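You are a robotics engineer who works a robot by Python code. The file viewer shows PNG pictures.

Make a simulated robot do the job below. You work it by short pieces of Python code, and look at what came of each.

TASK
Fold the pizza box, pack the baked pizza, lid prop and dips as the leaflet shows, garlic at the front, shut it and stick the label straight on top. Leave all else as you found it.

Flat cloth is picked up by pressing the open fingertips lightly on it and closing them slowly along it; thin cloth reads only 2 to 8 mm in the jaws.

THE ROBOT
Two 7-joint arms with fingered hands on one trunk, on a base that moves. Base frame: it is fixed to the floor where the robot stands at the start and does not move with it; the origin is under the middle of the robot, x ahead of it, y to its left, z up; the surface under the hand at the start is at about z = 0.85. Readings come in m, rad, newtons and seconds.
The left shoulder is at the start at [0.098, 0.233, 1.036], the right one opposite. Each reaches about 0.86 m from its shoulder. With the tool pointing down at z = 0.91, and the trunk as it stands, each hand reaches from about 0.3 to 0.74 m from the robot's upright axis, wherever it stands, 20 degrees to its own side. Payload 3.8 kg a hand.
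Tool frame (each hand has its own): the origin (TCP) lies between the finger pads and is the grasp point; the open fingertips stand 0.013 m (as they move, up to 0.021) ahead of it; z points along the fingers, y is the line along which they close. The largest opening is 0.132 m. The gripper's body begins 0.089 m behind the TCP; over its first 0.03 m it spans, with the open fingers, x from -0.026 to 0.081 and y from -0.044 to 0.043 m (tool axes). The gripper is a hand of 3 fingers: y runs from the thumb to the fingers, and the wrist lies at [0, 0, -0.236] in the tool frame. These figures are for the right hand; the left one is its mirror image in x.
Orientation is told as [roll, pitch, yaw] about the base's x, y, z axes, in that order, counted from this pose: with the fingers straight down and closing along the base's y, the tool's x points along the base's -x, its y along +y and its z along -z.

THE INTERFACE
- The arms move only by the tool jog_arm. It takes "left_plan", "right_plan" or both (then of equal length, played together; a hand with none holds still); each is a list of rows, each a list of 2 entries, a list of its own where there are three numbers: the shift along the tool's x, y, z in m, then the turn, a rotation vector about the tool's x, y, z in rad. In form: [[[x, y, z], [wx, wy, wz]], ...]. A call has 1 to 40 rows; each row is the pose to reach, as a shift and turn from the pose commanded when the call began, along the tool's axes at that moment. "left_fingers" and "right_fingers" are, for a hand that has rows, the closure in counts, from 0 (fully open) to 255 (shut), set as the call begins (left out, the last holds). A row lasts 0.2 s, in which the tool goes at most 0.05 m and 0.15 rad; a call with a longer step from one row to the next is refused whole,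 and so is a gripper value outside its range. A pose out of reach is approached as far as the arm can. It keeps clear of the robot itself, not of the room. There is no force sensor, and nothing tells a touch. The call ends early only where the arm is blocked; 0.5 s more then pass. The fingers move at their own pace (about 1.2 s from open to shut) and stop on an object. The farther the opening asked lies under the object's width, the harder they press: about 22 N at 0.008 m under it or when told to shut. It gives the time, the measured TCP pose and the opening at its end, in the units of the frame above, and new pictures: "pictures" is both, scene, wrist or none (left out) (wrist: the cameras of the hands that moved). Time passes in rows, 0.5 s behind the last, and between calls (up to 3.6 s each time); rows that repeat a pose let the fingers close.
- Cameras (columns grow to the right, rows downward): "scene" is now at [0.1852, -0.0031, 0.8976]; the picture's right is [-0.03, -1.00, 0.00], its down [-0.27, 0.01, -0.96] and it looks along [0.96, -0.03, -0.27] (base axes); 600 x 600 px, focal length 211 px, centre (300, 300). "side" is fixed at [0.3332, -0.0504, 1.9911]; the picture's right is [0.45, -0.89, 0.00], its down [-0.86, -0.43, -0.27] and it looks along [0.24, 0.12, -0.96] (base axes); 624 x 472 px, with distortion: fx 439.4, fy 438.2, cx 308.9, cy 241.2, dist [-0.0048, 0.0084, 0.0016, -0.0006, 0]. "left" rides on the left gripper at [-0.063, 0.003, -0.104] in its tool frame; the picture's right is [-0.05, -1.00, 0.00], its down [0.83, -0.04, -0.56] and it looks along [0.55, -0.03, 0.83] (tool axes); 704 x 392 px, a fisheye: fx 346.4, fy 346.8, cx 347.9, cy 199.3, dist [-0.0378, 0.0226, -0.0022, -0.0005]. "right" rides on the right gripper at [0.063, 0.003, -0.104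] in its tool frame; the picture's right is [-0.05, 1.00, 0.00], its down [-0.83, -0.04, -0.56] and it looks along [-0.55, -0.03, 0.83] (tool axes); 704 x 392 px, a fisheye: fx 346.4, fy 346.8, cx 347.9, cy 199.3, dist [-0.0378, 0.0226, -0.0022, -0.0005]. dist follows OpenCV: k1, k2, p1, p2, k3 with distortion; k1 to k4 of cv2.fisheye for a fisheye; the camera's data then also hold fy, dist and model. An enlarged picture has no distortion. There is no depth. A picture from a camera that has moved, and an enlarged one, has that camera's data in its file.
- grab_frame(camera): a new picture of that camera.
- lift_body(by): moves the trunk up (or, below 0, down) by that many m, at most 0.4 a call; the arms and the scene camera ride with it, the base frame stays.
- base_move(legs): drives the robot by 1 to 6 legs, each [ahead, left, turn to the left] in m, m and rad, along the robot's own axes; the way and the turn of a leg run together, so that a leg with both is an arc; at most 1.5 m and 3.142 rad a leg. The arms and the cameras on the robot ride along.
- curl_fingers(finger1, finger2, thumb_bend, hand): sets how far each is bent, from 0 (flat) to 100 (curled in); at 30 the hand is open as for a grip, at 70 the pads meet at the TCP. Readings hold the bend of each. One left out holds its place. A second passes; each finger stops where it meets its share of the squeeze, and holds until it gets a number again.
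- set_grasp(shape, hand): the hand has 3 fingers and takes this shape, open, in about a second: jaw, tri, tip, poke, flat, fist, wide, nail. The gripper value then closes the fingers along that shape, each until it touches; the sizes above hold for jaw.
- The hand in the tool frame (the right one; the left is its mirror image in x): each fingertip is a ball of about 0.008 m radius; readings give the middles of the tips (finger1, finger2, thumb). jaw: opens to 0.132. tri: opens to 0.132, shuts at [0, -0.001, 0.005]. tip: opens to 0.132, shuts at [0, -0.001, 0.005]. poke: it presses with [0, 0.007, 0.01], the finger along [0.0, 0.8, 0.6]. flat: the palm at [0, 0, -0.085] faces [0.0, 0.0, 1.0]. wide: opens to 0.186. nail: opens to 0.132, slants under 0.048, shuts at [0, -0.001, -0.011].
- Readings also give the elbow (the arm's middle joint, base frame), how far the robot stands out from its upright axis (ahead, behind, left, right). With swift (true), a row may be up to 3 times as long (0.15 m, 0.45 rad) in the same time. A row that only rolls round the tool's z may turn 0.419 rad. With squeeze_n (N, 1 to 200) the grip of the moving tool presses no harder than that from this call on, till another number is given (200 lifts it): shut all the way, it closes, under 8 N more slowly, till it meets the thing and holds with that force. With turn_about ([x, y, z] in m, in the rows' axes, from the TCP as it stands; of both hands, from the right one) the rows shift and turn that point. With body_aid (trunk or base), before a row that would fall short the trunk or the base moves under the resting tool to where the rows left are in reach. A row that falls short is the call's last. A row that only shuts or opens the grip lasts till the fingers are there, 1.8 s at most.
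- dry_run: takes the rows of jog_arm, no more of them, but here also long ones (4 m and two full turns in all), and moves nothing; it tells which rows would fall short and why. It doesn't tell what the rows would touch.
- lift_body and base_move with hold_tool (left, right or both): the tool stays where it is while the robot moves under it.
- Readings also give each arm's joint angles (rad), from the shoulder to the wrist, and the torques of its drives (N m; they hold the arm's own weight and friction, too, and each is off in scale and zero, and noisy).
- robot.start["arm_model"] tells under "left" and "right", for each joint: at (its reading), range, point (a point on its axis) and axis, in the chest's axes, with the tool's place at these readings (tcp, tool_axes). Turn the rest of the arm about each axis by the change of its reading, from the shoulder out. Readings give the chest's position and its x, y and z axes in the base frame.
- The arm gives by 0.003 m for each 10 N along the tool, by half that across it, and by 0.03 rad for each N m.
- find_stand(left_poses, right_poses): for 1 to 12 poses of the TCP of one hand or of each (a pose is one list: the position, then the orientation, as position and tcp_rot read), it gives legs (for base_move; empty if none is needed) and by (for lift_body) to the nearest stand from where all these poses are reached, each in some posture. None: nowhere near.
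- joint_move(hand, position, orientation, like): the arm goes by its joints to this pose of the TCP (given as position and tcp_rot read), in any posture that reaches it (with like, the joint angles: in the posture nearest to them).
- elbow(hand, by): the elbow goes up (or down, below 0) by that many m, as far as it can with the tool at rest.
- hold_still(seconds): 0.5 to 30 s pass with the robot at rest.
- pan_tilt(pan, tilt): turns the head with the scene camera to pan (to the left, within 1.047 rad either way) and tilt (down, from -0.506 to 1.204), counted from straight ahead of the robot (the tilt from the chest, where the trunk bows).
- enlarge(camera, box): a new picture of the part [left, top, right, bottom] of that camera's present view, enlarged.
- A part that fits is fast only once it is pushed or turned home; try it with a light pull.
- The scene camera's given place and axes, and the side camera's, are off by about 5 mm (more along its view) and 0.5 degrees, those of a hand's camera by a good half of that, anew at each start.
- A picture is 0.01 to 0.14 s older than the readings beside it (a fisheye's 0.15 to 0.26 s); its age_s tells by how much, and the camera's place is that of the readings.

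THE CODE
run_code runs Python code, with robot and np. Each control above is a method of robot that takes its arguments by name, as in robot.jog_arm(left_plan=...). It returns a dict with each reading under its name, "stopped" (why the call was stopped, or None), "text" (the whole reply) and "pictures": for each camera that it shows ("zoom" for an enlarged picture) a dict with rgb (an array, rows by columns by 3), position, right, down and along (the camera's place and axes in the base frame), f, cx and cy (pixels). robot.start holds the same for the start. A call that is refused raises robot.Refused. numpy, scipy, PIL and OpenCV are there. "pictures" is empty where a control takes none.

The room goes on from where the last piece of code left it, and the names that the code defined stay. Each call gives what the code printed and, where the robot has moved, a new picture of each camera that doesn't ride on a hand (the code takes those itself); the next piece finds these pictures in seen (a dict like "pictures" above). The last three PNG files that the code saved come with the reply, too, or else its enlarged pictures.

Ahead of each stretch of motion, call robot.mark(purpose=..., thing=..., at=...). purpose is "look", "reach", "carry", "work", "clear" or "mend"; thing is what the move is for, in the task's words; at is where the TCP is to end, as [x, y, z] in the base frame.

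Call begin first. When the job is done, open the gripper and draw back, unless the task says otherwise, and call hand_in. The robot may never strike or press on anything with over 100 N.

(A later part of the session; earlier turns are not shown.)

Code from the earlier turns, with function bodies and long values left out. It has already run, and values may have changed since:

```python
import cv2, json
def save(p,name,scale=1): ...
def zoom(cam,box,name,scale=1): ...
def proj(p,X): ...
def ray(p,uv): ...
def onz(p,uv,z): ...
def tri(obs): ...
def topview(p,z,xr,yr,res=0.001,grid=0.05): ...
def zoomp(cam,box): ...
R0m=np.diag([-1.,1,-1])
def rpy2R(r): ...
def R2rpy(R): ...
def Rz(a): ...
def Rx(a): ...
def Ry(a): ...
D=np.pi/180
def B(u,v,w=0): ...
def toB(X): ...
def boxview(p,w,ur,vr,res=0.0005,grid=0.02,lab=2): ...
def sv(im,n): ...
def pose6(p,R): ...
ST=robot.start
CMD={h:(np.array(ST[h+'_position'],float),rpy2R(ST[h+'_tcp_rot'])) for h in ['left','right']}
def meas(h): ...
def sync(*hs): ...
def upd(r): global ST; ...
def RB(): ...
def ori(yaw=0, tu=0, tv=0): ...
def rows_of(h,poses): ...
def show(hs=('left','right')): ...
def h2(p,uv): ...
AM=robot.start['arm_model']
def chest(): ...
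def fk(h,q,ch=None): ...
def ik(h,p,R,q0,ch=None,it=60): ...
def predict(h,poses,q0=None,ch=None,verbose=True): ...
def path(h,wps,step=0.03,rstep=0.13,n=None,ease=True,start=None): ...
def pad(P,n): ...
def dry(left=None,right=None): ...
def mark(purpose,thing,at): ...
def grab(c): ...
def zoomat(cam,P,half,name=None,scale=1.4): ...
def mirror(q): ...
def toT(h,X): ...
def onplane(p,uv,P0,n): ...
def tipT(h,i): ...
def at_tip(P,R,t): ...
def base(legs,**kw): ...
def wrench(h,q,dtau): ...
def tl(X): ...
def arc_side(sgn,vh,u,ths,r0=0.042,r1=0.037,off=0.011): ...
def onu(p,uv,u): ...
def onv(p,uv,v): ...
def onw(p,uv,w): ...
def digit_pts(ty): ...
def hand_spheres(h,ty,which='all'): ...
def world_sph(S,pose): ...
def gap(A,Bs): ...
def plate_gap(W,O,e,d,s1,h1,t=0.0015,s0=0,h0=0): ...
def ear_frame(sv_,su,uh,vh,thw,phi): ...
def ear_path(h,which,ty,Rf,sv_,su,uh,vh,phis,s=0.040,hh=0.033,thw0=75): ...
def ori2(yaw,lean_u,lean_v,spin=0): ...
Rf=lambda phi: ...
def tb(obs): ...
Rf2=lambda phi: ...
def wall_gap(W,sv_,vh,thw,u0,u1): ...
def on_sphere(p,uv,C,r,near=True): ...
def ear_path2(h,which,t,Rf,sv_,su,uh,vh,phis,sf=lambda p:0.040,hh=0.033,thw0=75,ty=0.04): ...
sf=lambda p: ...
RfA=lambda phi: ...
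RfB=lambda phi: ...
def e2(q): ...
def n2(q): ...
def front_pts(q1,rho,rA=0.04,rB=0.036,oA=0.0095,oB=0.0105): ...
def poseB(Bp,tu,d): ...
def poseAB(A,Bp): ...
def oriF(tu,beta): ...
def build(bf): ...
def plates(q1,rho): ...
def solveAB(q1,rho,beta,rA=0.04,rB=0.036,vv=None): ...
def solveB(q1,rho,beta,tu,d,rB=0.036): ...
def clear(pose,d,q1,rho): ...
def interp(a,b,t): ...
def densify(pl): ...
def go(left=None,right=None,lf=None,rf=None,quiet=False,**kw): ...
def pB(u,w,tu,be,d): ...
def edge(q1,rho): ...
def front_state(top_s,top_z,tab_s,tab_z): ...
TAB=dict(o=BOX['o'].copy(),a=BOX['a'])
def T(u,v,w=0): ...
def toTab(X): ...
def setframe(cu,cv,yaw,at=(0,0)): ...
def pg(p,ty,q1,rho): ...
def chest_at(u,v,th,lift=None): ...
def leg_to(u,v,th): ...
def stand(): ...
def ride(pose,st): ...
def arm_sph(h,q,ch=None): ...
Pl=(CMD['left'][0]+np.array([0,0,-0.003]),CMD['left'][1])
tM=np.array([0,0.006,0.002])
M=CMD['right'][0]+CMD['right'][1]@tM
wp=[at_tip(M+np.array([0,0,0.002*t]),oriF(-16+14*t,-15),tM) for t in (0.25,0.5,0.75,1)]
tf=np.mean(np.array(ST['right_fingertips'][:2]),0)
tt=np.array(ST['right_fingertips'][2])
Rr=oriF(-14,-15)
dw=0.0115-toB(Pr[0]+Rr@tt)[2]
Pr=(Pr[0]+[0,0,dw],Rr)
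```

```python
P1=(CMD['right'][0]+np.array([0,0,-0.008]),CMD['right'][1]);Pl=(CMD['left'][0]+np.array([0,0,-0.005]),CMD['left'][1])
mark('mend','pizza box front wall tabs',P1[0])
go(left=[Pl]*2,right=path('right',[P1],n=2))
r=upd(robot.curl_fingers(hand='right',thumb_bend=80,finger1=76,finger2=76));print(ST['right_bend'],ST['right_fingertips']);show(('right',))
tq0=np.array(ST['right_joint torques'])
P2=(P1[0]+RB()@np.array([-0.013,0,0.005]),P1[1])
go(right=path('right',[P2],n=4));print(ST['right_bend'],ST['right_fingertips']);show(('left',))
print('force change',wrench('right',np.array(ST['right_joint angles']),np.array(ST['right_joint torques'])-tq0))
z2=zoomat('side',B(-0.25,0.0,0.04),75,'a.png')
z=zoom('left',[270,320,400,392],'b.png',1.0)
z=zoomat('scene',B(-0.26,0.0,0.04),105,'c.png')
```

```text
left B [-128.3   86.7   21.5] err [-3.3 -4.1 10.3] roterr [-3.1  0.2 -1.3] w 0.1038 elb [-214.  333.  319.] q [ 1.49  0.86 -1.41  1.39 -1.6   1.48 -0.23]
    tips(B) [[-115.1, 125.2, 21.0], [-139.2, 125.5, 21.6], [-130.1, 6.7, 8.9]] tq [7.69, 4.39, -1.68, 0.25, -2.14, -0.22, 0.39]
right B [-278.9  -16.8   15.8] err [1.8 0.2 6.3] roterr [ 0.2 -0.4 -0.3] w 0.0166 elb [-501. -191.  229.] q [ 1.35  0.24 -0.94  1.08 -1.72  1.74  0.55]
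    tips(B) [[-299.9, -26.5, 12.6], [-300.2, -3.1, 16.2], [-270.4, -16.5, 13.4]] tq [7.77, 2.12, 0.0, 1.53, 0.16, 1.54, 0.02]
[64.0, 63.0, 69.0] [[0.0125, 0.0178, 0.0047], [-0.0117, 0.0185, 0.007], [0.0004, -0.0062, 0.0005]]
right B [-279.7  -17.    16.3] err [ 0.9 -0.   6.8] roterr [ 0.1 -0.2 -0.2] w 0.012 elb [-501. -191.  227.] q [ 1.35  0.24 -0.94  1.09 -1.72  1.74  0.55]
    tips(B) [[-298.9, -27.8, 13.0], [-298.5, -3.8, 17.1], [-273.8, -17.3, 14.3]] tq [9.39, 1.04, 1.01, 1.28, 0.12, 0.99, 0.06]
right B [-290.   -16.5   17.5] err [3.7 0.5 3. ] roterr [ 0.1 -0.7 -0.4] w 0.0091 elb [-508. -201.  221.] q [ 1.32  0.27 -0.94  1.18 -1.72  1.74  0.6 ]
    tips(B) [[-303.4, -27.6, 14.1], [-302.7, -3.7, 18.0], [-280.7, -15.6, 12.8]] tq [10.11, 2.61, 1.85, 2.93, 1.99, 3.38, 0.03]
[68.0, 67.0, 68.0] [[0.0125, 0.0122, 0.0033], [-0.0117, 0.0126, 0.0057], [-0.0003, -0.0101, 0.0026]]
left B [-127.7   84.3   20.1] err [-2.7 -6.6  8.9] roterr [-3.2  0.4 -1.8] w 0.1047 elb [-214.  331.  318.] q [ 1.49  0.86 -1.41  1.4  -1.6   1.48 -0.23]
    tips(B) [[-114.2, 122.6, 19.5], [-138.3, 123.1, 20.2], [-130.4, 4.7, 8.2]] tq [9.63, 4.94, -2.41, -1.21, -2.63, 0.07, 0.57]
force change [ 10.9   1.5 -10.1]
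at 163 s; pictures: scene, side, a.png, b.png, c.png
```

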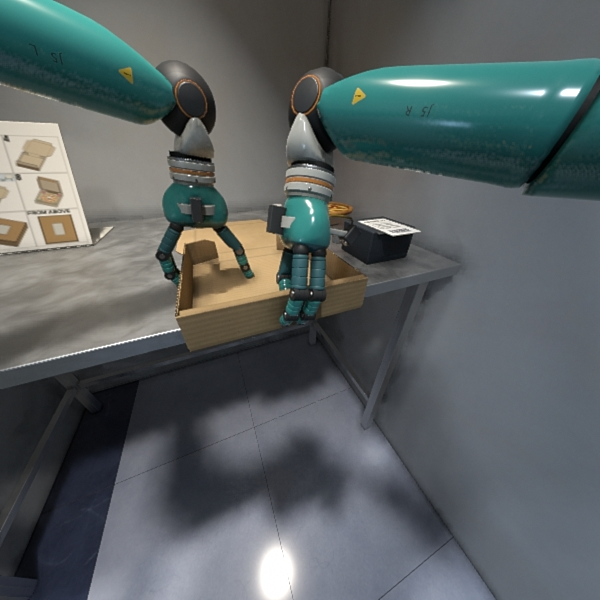

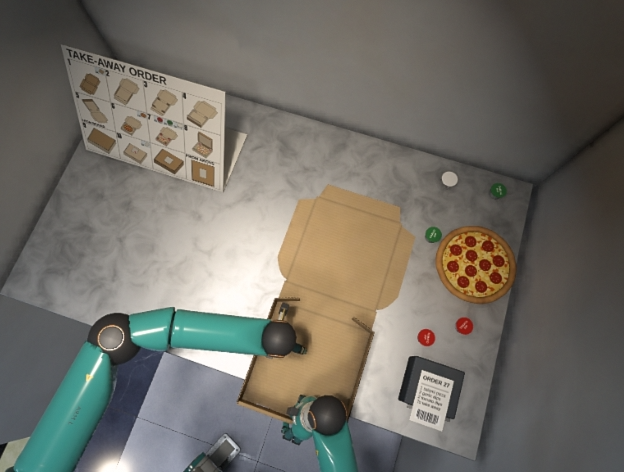

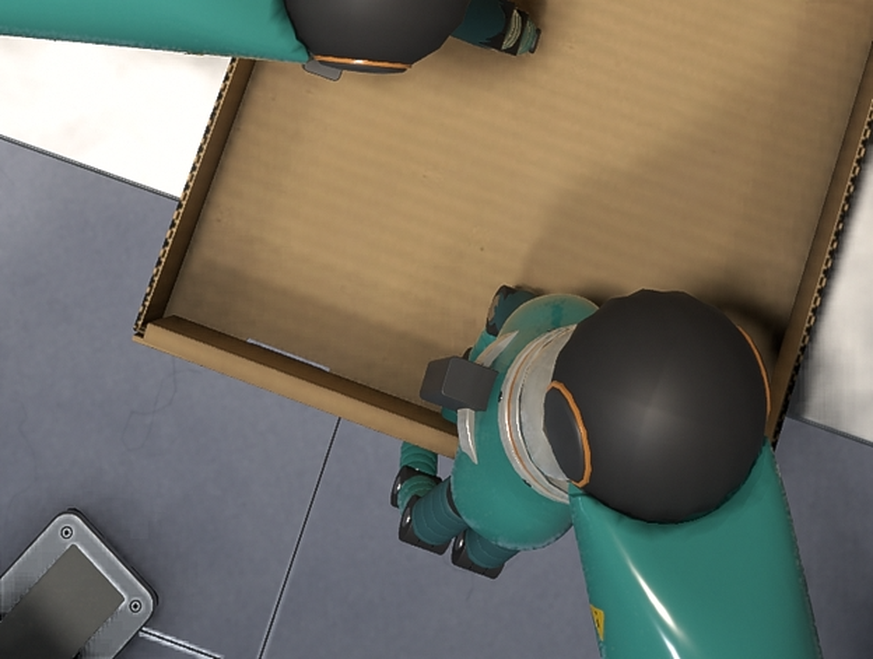

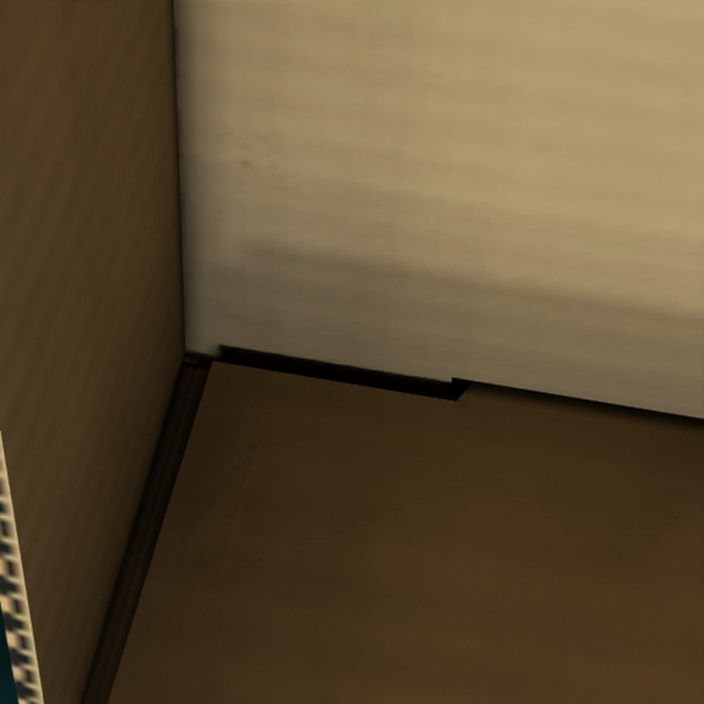

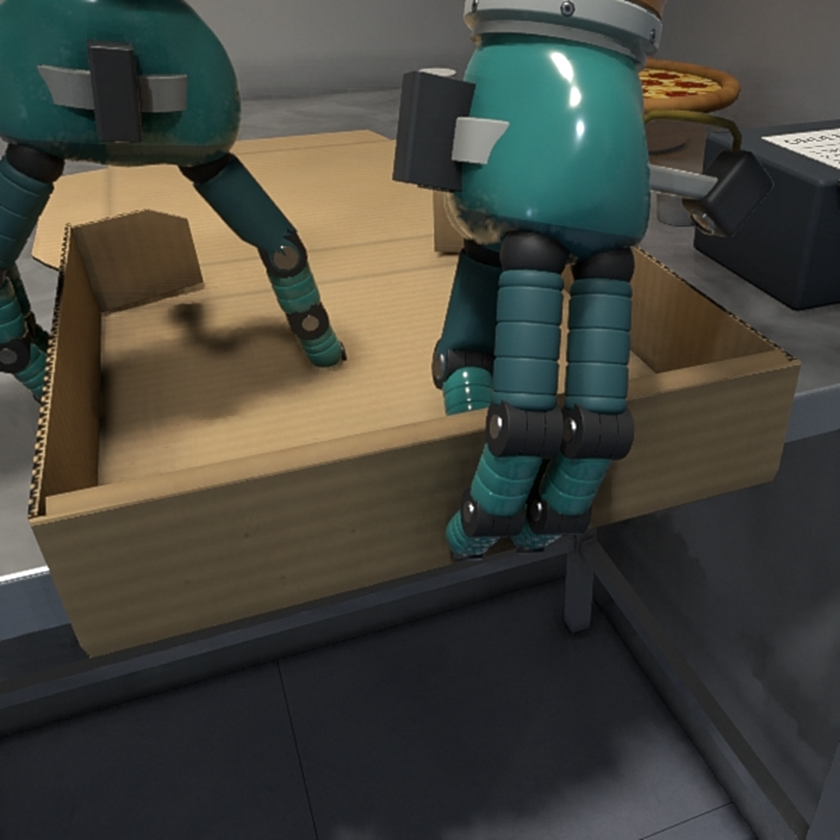

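```python
P3=(CMD['right'][0]+RB()@np.array([0.003,0,0.003]),CMD['right'][1])
mark('clear','pizza box front wall',P3[0])
go(right=path('right',[P3],n=3),rf=175);print(ST['right_bend'],ST['right_shape']);show(('left',))
z2=zoomat('side',B(-0.25,0.0,0.04),75,'a.png')
z=zoom('left',[270,320,400,392],'b.png',1.0)
z=zoomat('scene',B(-0.26,0.0,0.04),105,'c.png')
```

```text
right B [-292.5  -15.9   22.3] err [-1.8  1.1  4.8] roterr [ 0.1 -0.1 -0.1] w 0.0394 elb [-508. -200.  222.] q [ 1.32  0.27 -0.94  1.18 -1.7   1.76  0.6 ]
    tips(B) [[-320.4, -26.2, 21.2], [-319.4, -2.6, 27.3], [-270.4, -15.9, 15.8]] tq [13.6, 3.09, 4.0, 1.25, -0.67, -0.59, 0.07]
[59.0, 58.0, 59.0] jaw
left B [-128.1   84.5   20.5] err [-3.1 -6.4  9.3] roterr [-2.9  0.  -1.5] w 0.1049 elb [-217.  329.  318.] q [ 1.49  0.85 -1.41  1.39 -1.6   1.48 -0.22]
    tips(B) [[-114.8, 122.9, 20.1], [-138.9, 123.2, 20.7], [-130.3, 4.9, 8.2]] tq [9.4, 4.33, -1.68, -0.01, -2.06, 0.36, 0.44]
at 164 s; pictures: scene, side, a.png, b.png, c.png
```

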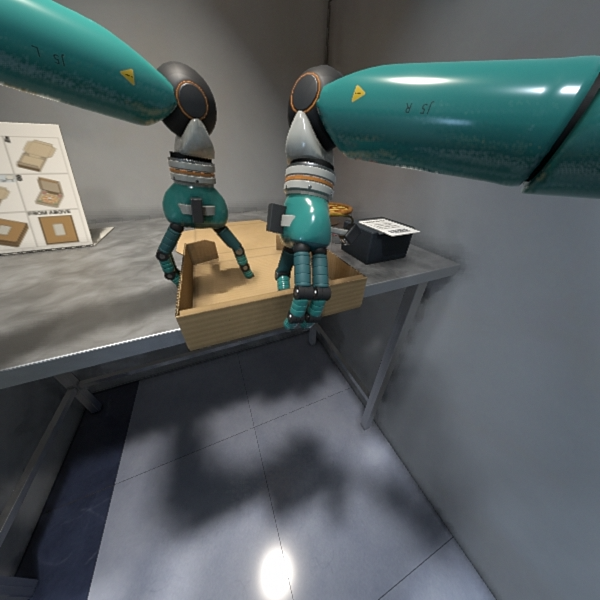

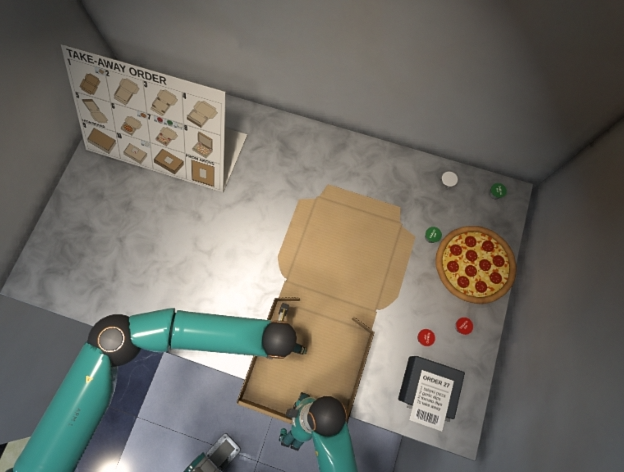

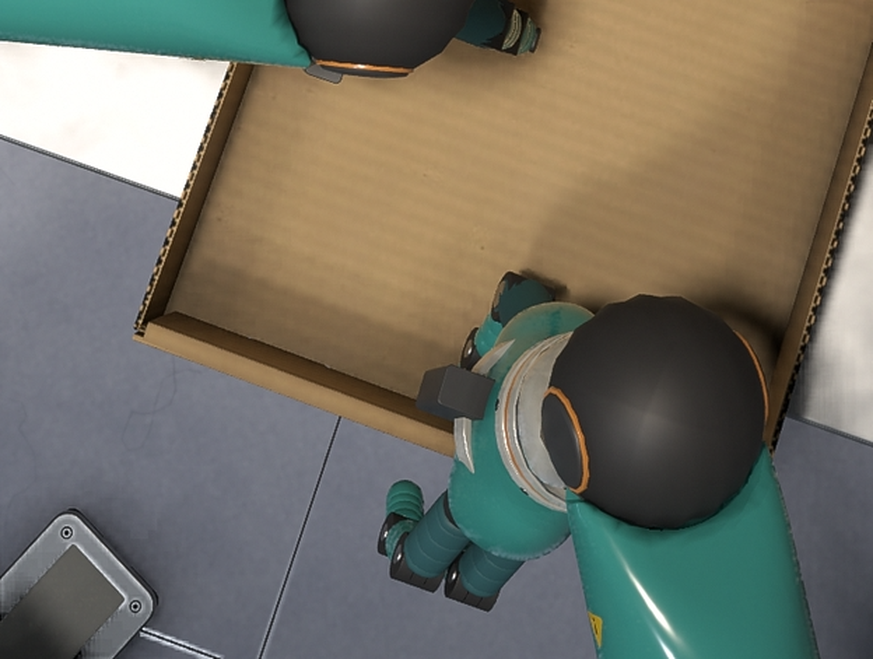

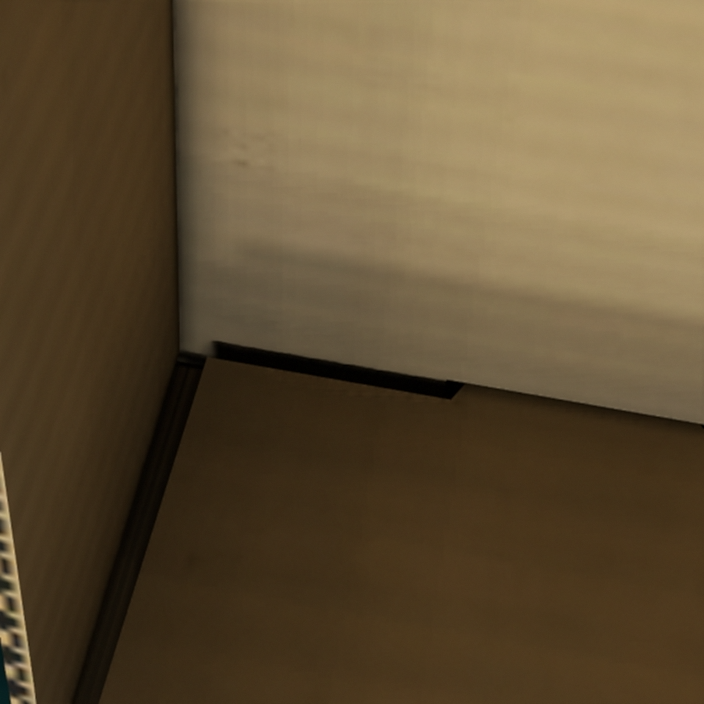

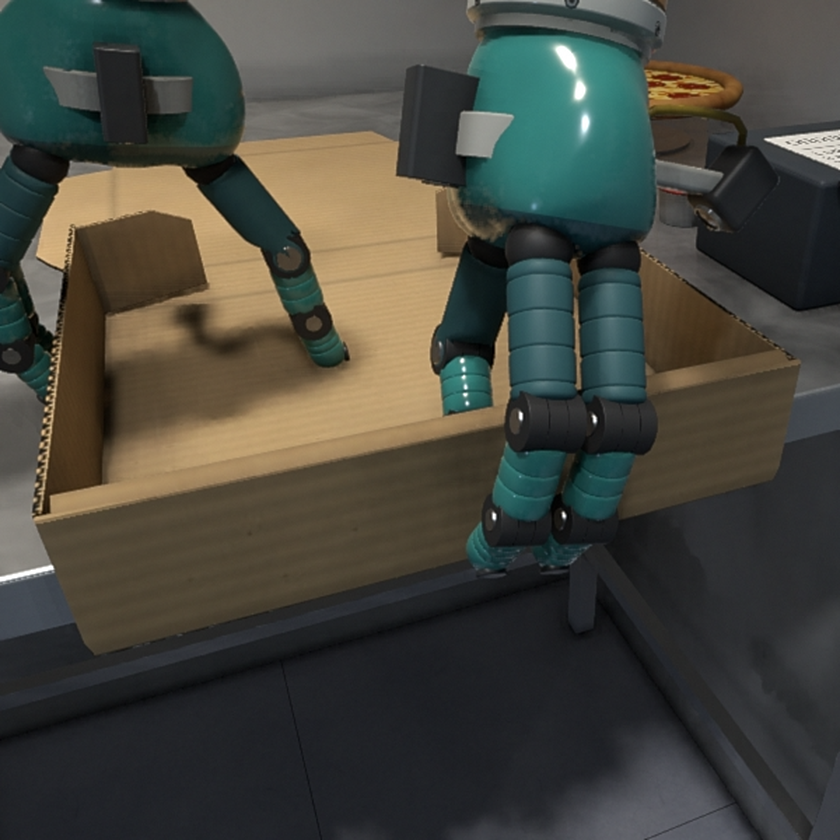

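```python
z=zoom('right',[200,60,470,280],'a.png',1.3)
z3=zoom('right',[270,0,450,110],'b.png',1.2)
z=zoom('left',[330,345,400,385],'c.png',1.2)
```

```text
at 164 s; pictures: a.png, b.png, c.png
```

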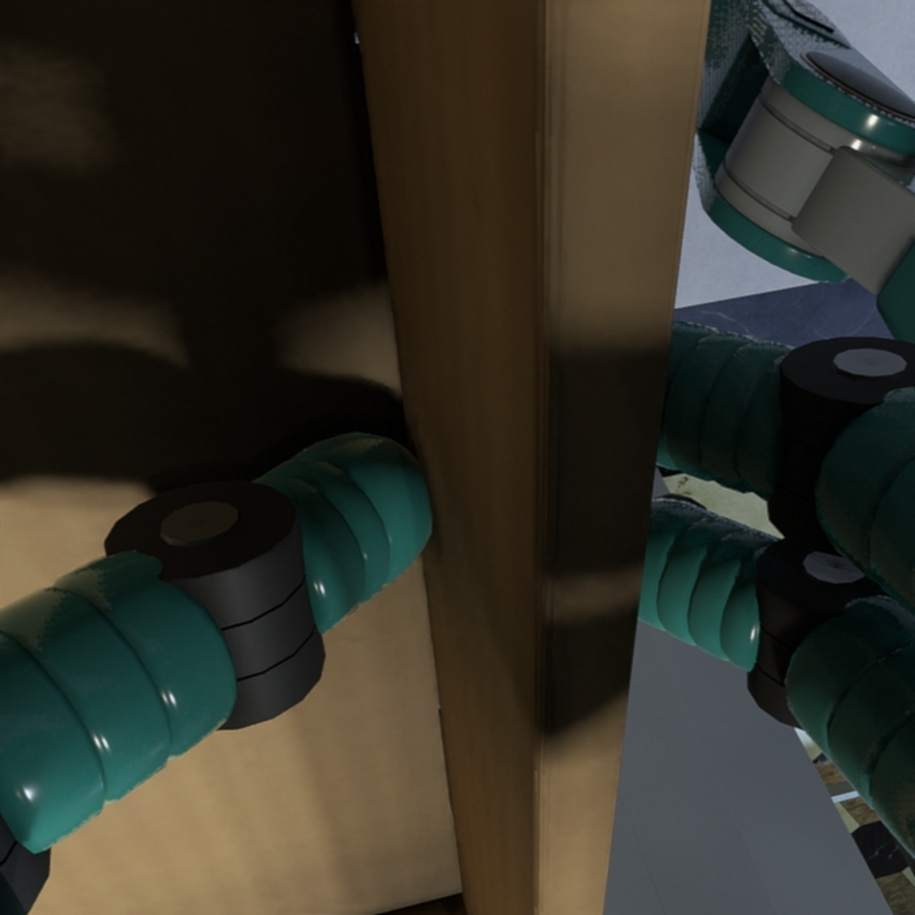

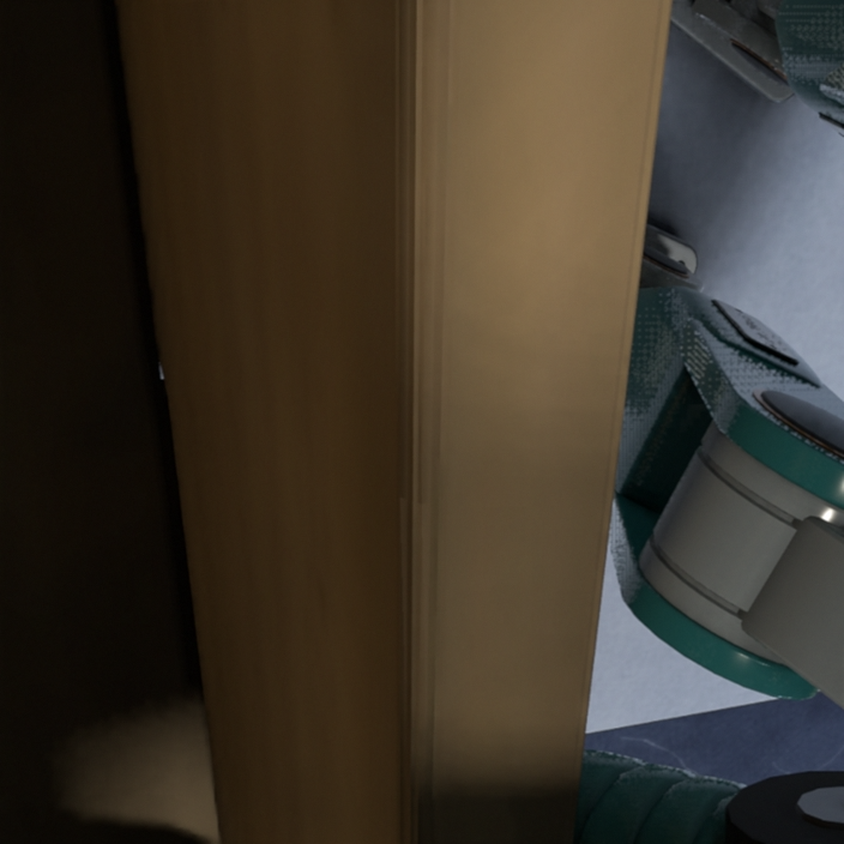

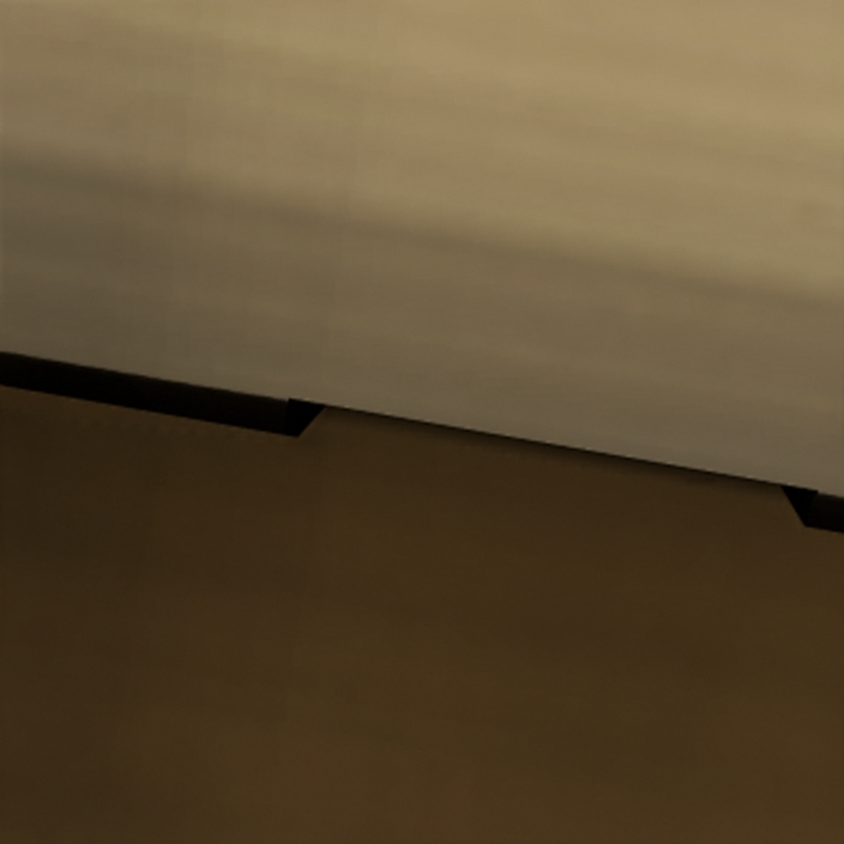

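```python
p=grab('right');save(p,'a.png',1.6)
save(robot.start['pictures']['side'],'b.png',1.6)
z=zoomat('side',T(0.22,-0.33,0.02),105,'c.png')
print({k:robot.start[k] for k in robot.start if k not in('pictures','arm_model','text')})
print(grab('scene')['position'],toTab(grab('scene')['position']))
```

```text
{'stopped': None, 'time': 0.0, 'left_position': [0.433, 0.0688, 1.0277], 'left_tcp_rot': [-0.001, -0.002, -0.001], 'left_gripper_width': 0.1318, 'left_shape': 'jaw', 'left_bend': [30.0, 30.0, 30.0], 'left_fingertips': [[-0.0118, 0.0742, 0.0049], [0.0119, 0.0746, 0.0051], [-0.0004, -0.0748, 0.0045]], 'left_joint angles': [2.346, 0.946, -1.033, 1.77, -1.14, 1.923, -0.096], 'left_joint torques': [15.41, 2.6, 4.03, 0.48, -0.35, 0.02, -0.23], 'left_elbow': [0.3812, 0.3371, 1.1485], 'right_position': [0.2974, -0.2218, 1.0559], 'right_tcp_rot': [0.0, 0.002, -0.001], 'right_gripper_width': 0.1322, 'right_shape': 'jaw', 'right_bend': [30.0, 30.0, 30.0], 'right_fingertips': [[0.0119, 0.0746, 0.0047], [-0.0122, 0.0741, 0.0056], [0.0003, -0.0753, 0.0039]], 'right_joint angles': [0.791, 2.477, 0.433, 2.129, -0.501, 1.571, 2.449], 'right_joint torques': [3.11, 5.4, 3.2, -4.33, 0.01, 0.0, 0.03], 'right_elbow': [0.0959, -0.4427, 1.265], 'trunk travel left (down, up)': [-0.325, 0.157], 'robot x, y, heading': [0.0009, -0.0003, -0.002], 'stands out': [0.521, 0.283, 0.406, 0.519], 'chest position': [0.0512, -0.0012, 1.0247], 'chest axes': [[0.8578, 0.0, -0.514], [0.0, 1.0, 0.0], [0.514, 0.0, 0.8578]], 'head pan, tilt': [-0.031, 0.272]}
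[-0.0281 -0.0248  1.0508] [-0.50962577  0.04686653  0.2008    ]
at 164 s; pictures: a.png, b.png, c.png
```

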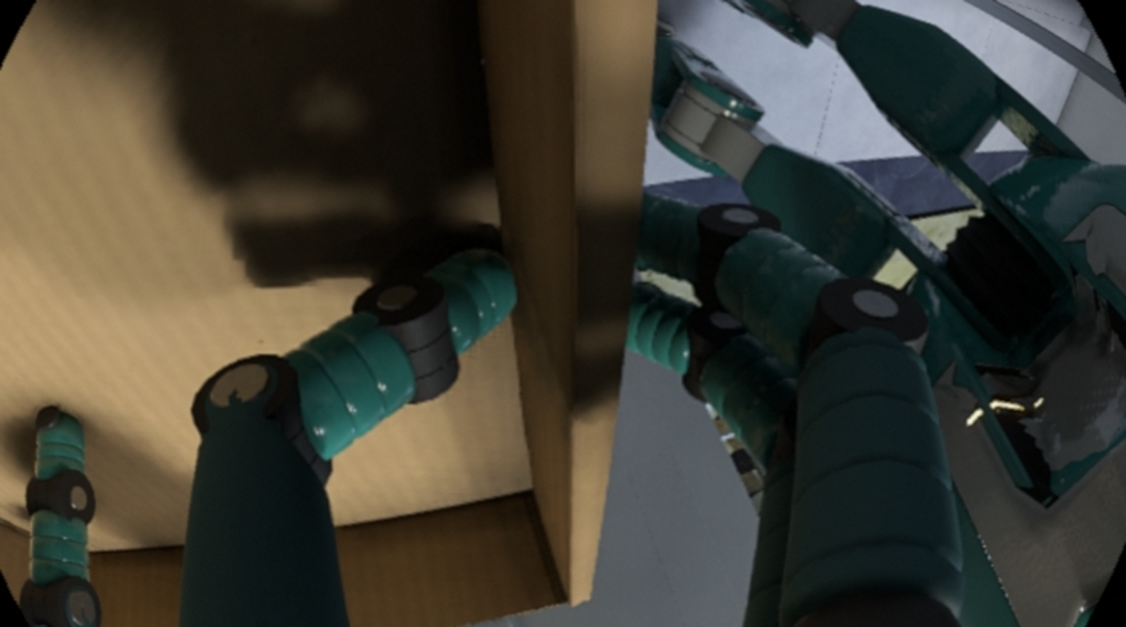

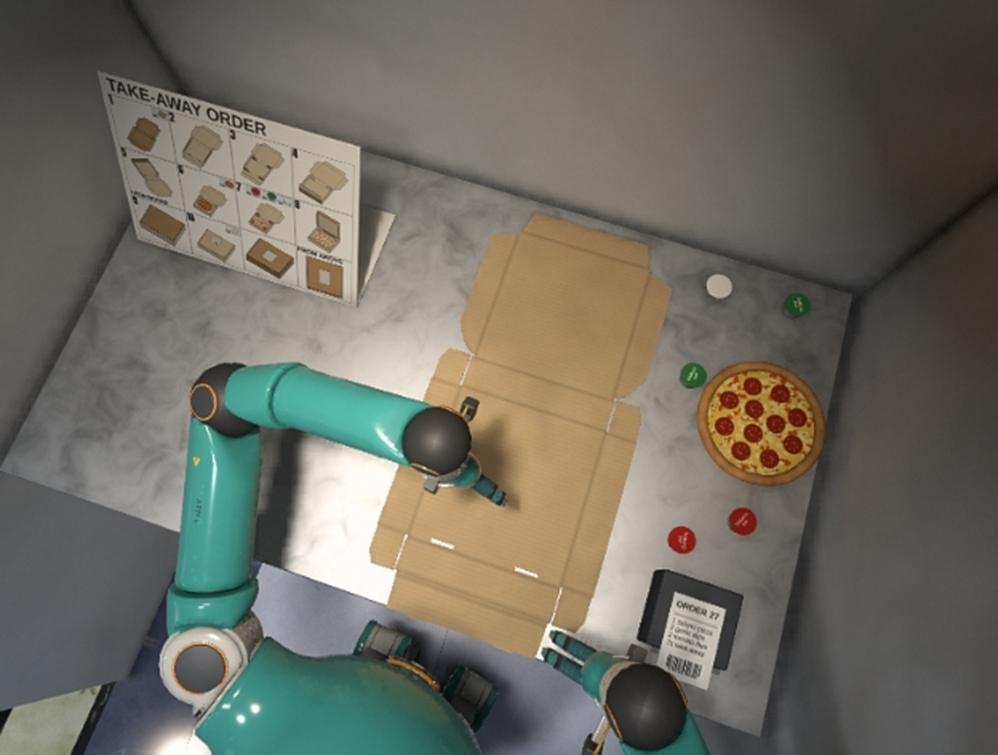

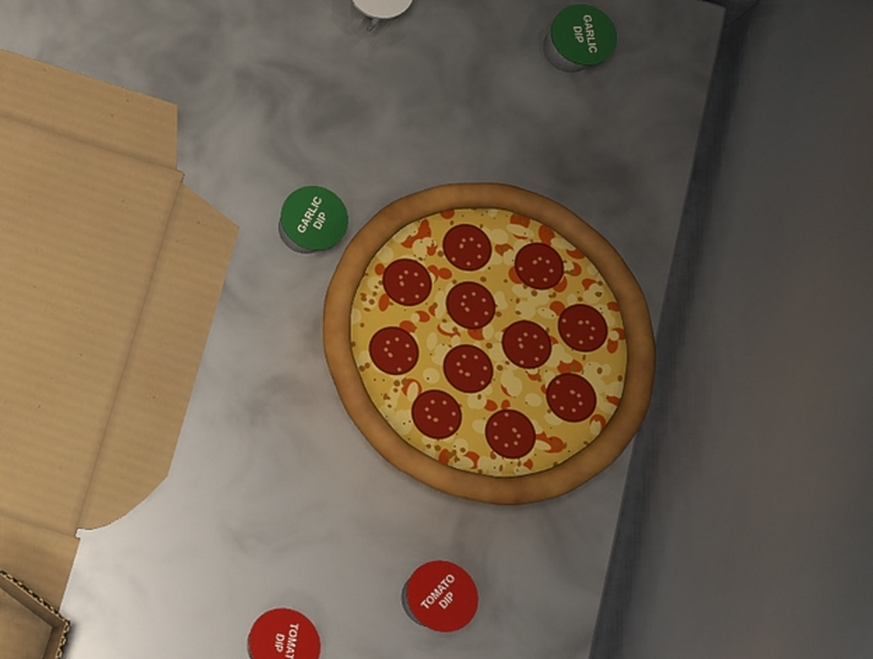

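```python
def oriT(yaw=0,tu=0,tv=0): return Rz(TAB['a'])@Rx(tv*D)@Ry(-tu*D)@Rz(yaw*D)@R0m
def p6(p,R): return [float(x) for x in p]+[float(x) for x in R2rpy(R)]
def fs(left=None,right=None):
    a={}
    if left: a['left_poses']=[p6(*x) for x in left]
    if right: a['right_poses']=[p6(*x) for x in right]
    r=robot.find_stand(**a);legs=r.get('legs')
    if legs is None: print('None',r['text'][:200]);return None
    x,y,hd=ST['robot x, y, heading'];P=np.array([x,y,0.85])
    for a_,l_,t in legs:
        V=np.array([[np.sin(t),-(1-np.cos(t))],[1-np.cos(t),np.sin(t)]])/t if abs(t)>1e-6 else np.eye(2)
        d=V@np.array([a_,l_]);P=P+Rz(hd)@np.array([d[0],d[1],0]);hd+=t
    print('stand',np.round(toTab(P)[:2],3),round((hd-TAB['a'])/D,1),'by',r.get('by'),legs);return r
for u in (0.3,0.45,0.6,0.8):
    print(u,end=' ');r=fs(right=[(T(u,-0.2,0.05),oriT(90))])
print(r['text'] if r else '')
print('two hands');fs(left=[(T(0.22,-0.275,0.055),oriT(90))],right=[(T(0.22,-0.435,0.055),oriT(90))])
print(AM['left']['point'],AM['left']['range'])
```

```text
0.3 stand [-0.425 -0.008] 61.9 by 0.0 [[0.3, 0.0, 0.0], [0.0, 0.0, 1.571]]
0.45 None legs: None
by: None
0.6 None legs: None
by: None
0.8 None legs: None
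by: None

two hands
None legs: None
by: None
[[0.02, 0.1739, 0.0], [0.0346, 0.2327, 0.0331], [0.0897, 0.2723, 0.102], [0.2188, 0.3392, 0.2771], [0.2257, 0.257, 0.3333], [0.2051, 0.068, 0.4026], [0.2334, 0.068, 0.3554]] [[-1.15192, 2.96706], [-0.40143, 2.56563], [-2.56563, 2.56563], [0.03491, 2.51327], [-2.86234, 2.86234], [-2.00713, 2.00713], [-3.00197, 3.00197]]
at 164 s; pictures: scene, side
```

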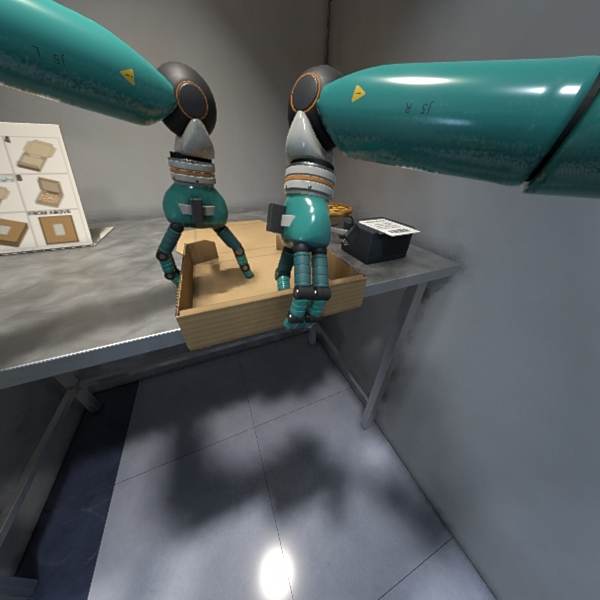

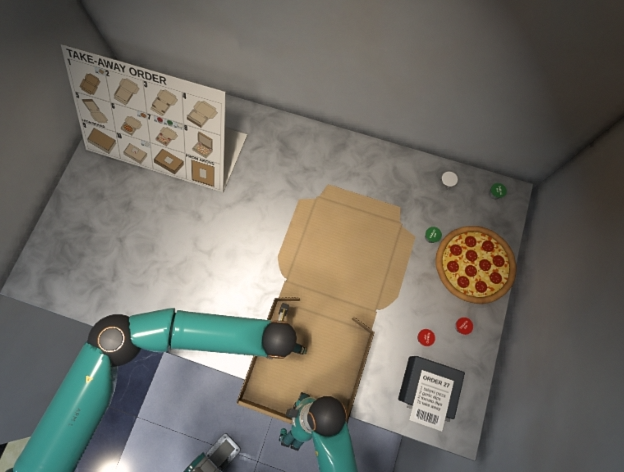

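```python
print('free space');fs(right=[(T(-1.9,0.3,0.05),oriT(90))]);fs(right=[(T(-0.7,1.4,0.05),oriT(90))])
for u in (0.32,0.34,0.36,0.38,0.40):
    print(u,end=' ');r=fs(right=[(T(u,-0.2,0.05),oriT(90))])
for tu in (20,35,50,65):
  for u in (0.445,0.52,0.6):
    print('tilt',tu,u,end=' ');r=fs(right=[(T(u,-0.37,0.02),oriT(0,tu))])
```

```text
free space
stand [-1.352  0.486] -28.1 by 0.0 [[-0.75, 0.0, 0.0]]
stand [-0.928  1.28 ] -13.1 by 0.0 [[-0.75, 0.9, 0.0], [0.0, 0.0, 0.262]]
0.32 stand [-0.425 -0.008] 61.9 by 0.0 [[0.3, 0.0, 0.0], [0.0, 0.0, 1.571]]
0.34 stand [-0.425 -0.008] 61.9 by 0.0 [[0.3, 0.0, 0.0], [0.0, 0.0, 1.571]]
0.36 stand [-0.425 -0.008] 61.9 by 0.0 [[0.3, 0.0, 0.0], [0.0, 0.0, 1.571]]
0.38 stand [-0.425 -0.008] 61.9 by 0.0 [[0.3, 0.0, 0.0], [0.0, 0.0, 1.571]]
0.4 None legs: None
by: None
tilt 20 0.445 stand [-0.43  -0.176] 61.9 by 0.0 [[0.375, -0.15, 0.0], [0.0, 0.0, 1.571]]
tilt 20 0.52 None legs: None
by: None
tilt 20 0.6 None legs: None
by: None
tilt 35 0.445 stand [-0.43  -0.176] 61.9 by 0.0 [[0.375, -0.15, 0.0], [0.0, 0.0, 1.571]]
tilt 35 0.52 None legs: None
by: None
tilt 35 0.6 None legs: None
by: None
tilt 50 0.445 stand [-0.43  -0.176] 61.9 by 0.0 [[0.375, -0.15, 0.0], [0.0, 0.0, 1.571]]
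tilt 50 0.52 stand [-0.43  -0.176] 61.9 by 0.0 [[0.375, -0.15, 0.0], [0.0, 0.0, 1.571]]
tilt 50 0.6 None legs: None
by: None
tilt 65 0.445 stand [-0.43  -0.176] 61.9 by 0.0 [[0.375, -0.15, 0.0], [0.0, 0.0, 1.571]]
tilt 65 0.52 stand [-0.43  -0.176] 61.9 by 0.0 [[0.375, -0.15, 0.0], [0.0, 0.0, 1.571]]
tilt 65 0.6 None legs: None
by: None
at 164 s; pictures: scene, side
```

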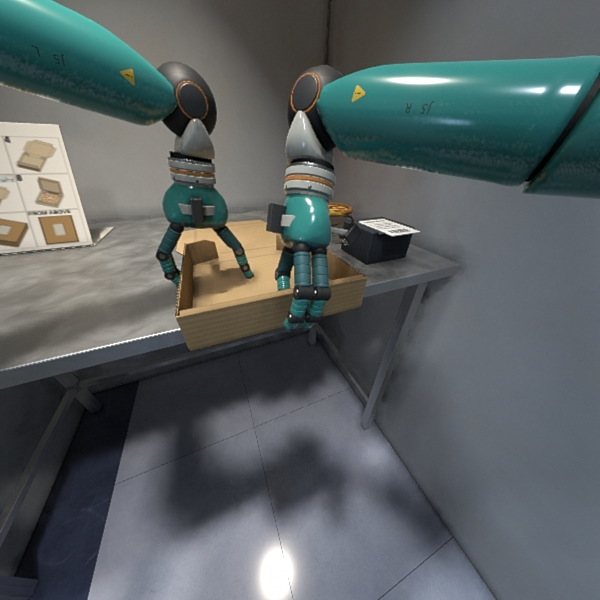

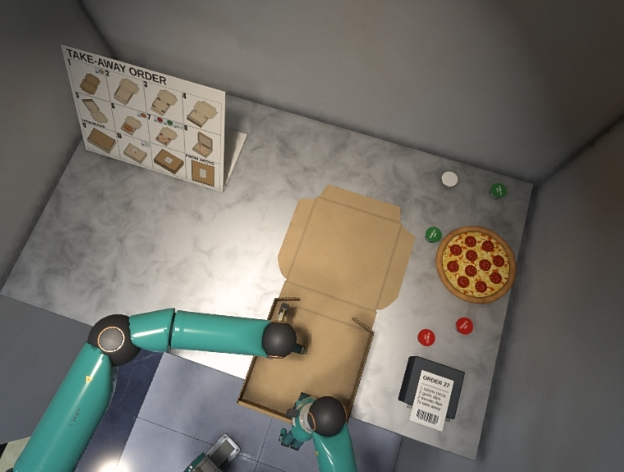

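```python
for v0 in (0.45,0.0,-0.15):
  for u in (0.1,0.15,0.2,0.25,0.3,0.35):
    print(v0,u,end=' ');r=fs(left=[(T(u,v0+0.1,0.05),oriT(-90))],right=[(T(u,v0-0.1,0.05),oriT(90))])
    if r is None: break
```

```text
0.45 0.1 stand [-0.315  0.358] -13.1 by 0.0 [[0.225, 0.375, 0.0], [0.0, 0.0, 0.262]]
0.45 0.15 stand [-0.315  0.358] 1.9 by 0.0 [[0.225, 0.375, 0.0], [0.0, 0.0, 0.524]]
0.45 0.2 stand [-0.315  0.358] 1.9 by 0.0 [[0.225, 0.375, 0.0], [0.0, 0.0, 0.524]]
0.45 0.25 stand [-0.315  0.358] 1.9 by 0.0 [[0.225, 0.375, 0.0], [0.0, 0.0, 0.524]]
0.45 0.3 None legs: None
by: None
0.0 0.1 stand [-0.394 -0.11 ] 1.9 by 0.0 [[0.375, -0.075, 0.0], [0.0, 0.0, 0.524]]
0.0 0.15 stand [-0.394 -0.11 ] 1.9 by 0.0 [[0.375, -0.075, 0.0], [0.0, 0.0, 0.524]]
0.0 0.2 None legs: None
by: None
-0.15 0.1 stand [-0.43  -0.176] 1.9 by 0.0 [[0.375, -0.15, 0.0], [0.0, 0.0, 0.524]]
-0.15 0.15 stand [-0.43  -0.176] 1.9 by 0.0 [[0.375, -0.15, 0.0], [0.0, 0.0, 0.524]]
-0.15 0.2 None legs: None
by: None
at 164 s; pictures: scene, side
```

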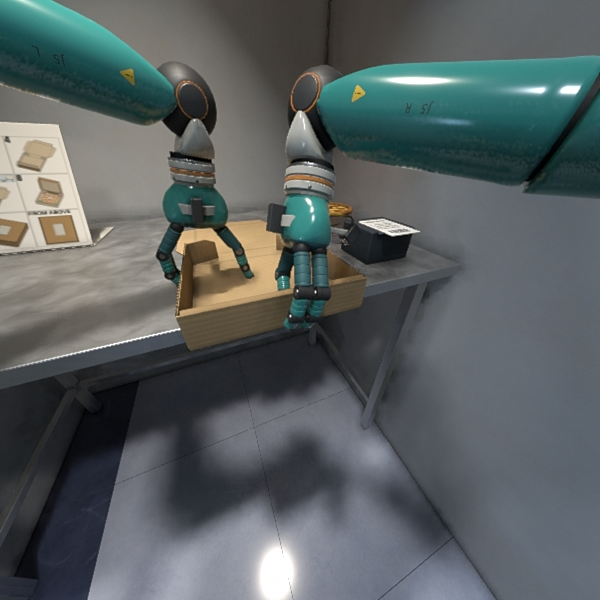

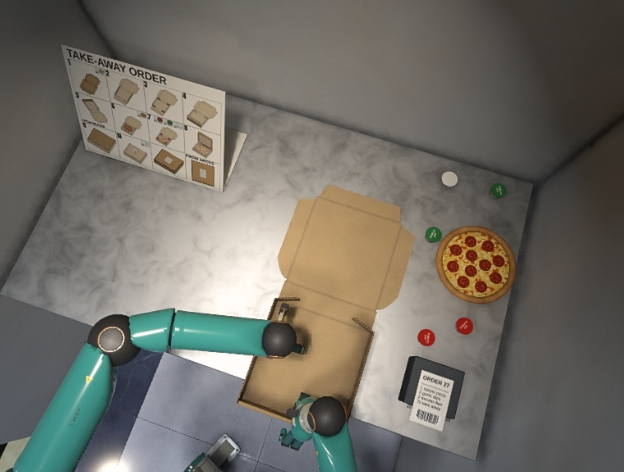

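```python
def onT(p,uv,w): return toTab(onplane(p,uv,T(0,0,w),np.array([0,0,1.])))
Zp=zoomat('side',T(0.22,-0.355,0.05),62,'a.png')
Zq=zoomat('scene',T(0.22,-0.355,0.03),45,'b.png')
save(robot.start['pictures']['scene'],'c.png',1.5)
```

```text
at 164 s; pictures: a.png, b.png, c.png
```

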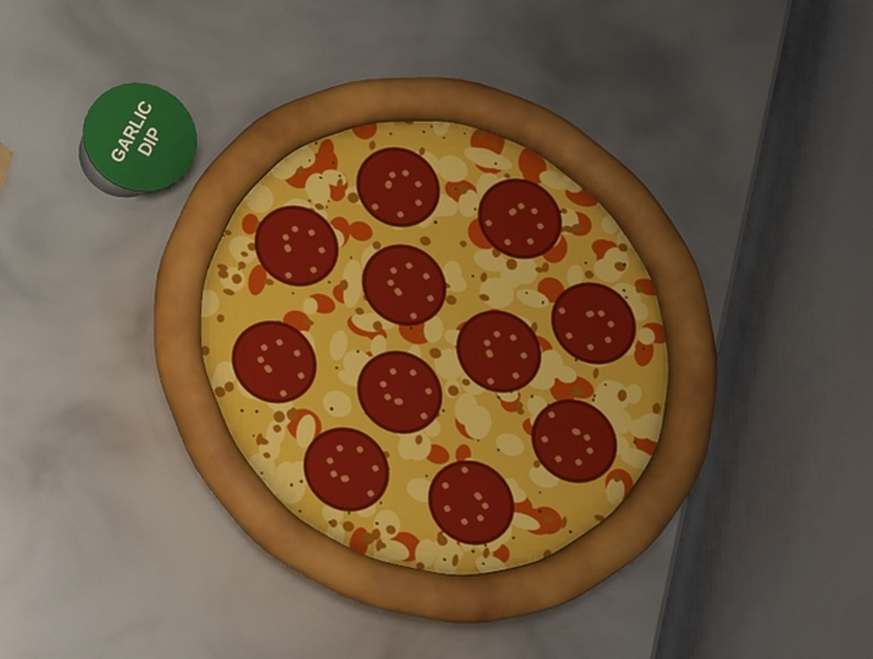

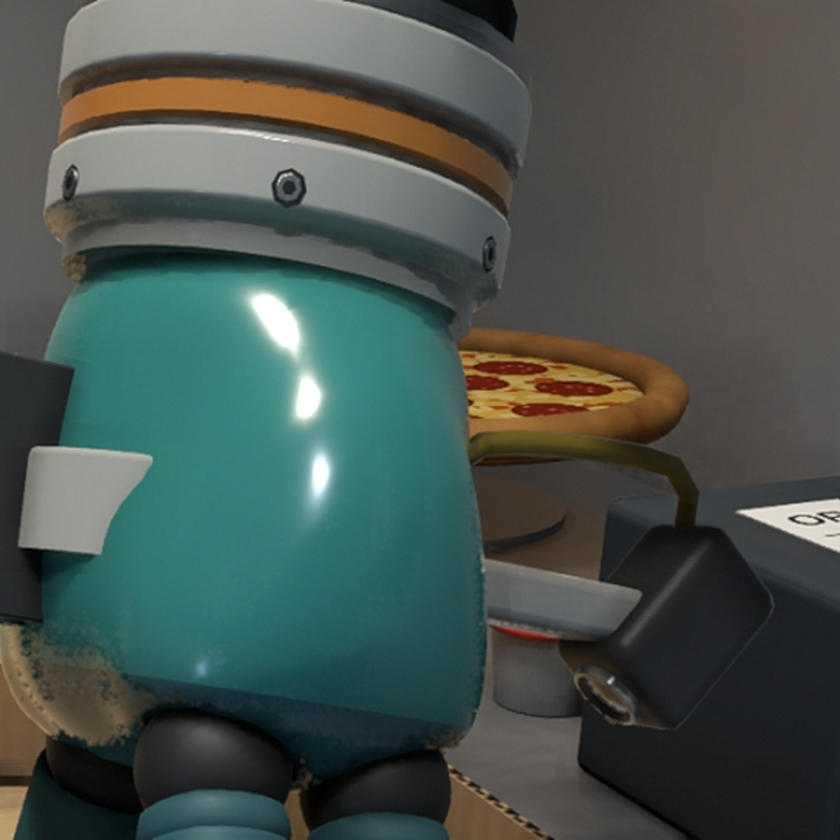

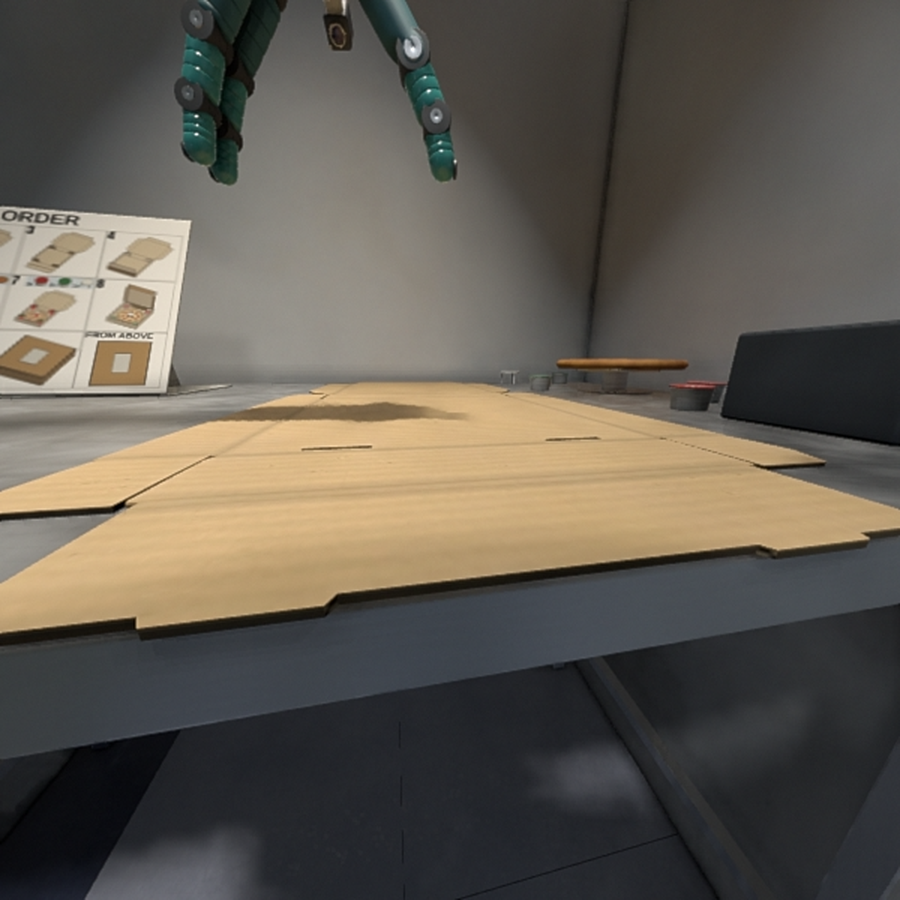

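```python
def fitc(P):
    P=np.array(P)[:,:2];A=np.c_[2*P,np.ones(len(P))];s=np.linalg.lstsq(A,(P**2).sum(1),rcond=None)[0]
    c=s[:2];r=np.sqrt(s[2]+c@c);return c,r,np.linalg.norm(P-c,axis=1)-r
im=Zp['rgb'].astype(float);m=((im[...,0]-im[...,2])>35).astype(np.uint8)
n,lab=cv2.connectedComponents(cv2.morphologyEx(m,cv2.MORPH_CLOSE,np.ones((9,9))));m=(lab==lab[int(350/1.4),int(690/1.4)]).astype(np.uint8)
cn=max(cv2.findContours(m,cv2.RETR_EXTERNAL,cv2.CHAIN_APPROX_NONE)[0],key=len)[:,0,:][::15]
for w in (0.045,0.055):
    c,r_,e=fitc([onT(Zp,uv,w) for uv in cn]);print(w,c.round(4),round(r_,4),(e*1000).round(1).min(),(e*1000).round(1).max())
ps=robot.start['pictures']['scene']
for uv in [(557,363),(688,364)]:
    d=Rz(-TAB['a'])@ray(ps,np.array(uv)/1.5);o=toTab(ps['position']);t=(np.r_[c,0]-o)[:2]@d[:2]/(d[:2]@d[:2]);print('edge',(o+t*d).round(4))
for uv in [(622,358.5),(622,369.5)]:
    d=Rz(-TAB['a'])@ray(ps,np.array(uv)/1.5);o=toTab(ps['position']);t=(np.r_[c,0]-o)[:2]@d[:2]/(d[:2]@d[:2]);print('top/bottom',(o+(t-0.095)*d).round(4))
# wall corner line
sd=grab('side');sc=robot.start['pictures']['scene']
X,e=tri([(sd,np.array([885,272])/1.6),(sc,np.array([597,250])/1.5)]);print(toTab(X),e)
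def plane_of(p,a,b):
    n=np.cross(ray(p,a),ray(p,b));return n/np.linalg.norm(n),p['position']
n1,o1=plane_of(sd,np.array([860,294])/1.6,np.array([995,172])/1.6);n2,o2=plane_of(sc,np.array([591,325])/1.5,np.array([628,10])/1.5)
for z in (0.9,1.1,1.3):
    xy=np.linalg.solve([n1[:2],n2[:2]],[n1@o1-n1[2]*z,n2@o2-n2[2]*z]);print('corner',toTab([*xy,z]).round(3))
print('table edge',onT(Zp,np.array([792,2])/1.4,0).round(3),onT(Zp,np.array([652,657])/1.4,0).round(3))
```

```text
0.045 [ 0.2185 -0.3545] 0.1022 -1.1 1.2
0.055 [ 0.2151 -0.3515] 0.1013 -1.1 1.2
edge [ 0.2636 -0.2606  0.0457]
edge [ 0.1453 -0.4189  0.0444]
top/bottom [ 0.1379 -0.296   0.0524]
top/bottom [ 0.1367 -0.2977  0.0367]
[ 0.39612659 -0.39941497  0.27546624] [0.0003741086640447189, 0.0003741086640447525]
corner [ 0.479 -0.458  0.05 ]
corner [ 0.249 -0.312  0.25 ]
corner [ 0.02  -0.166  0.45 ]
table edge [ 0.413 -0.471 -0.   ] [ 0.142 -0.471 -0.   ]
at 164 s; pictures: none, as the robot has not moved
```

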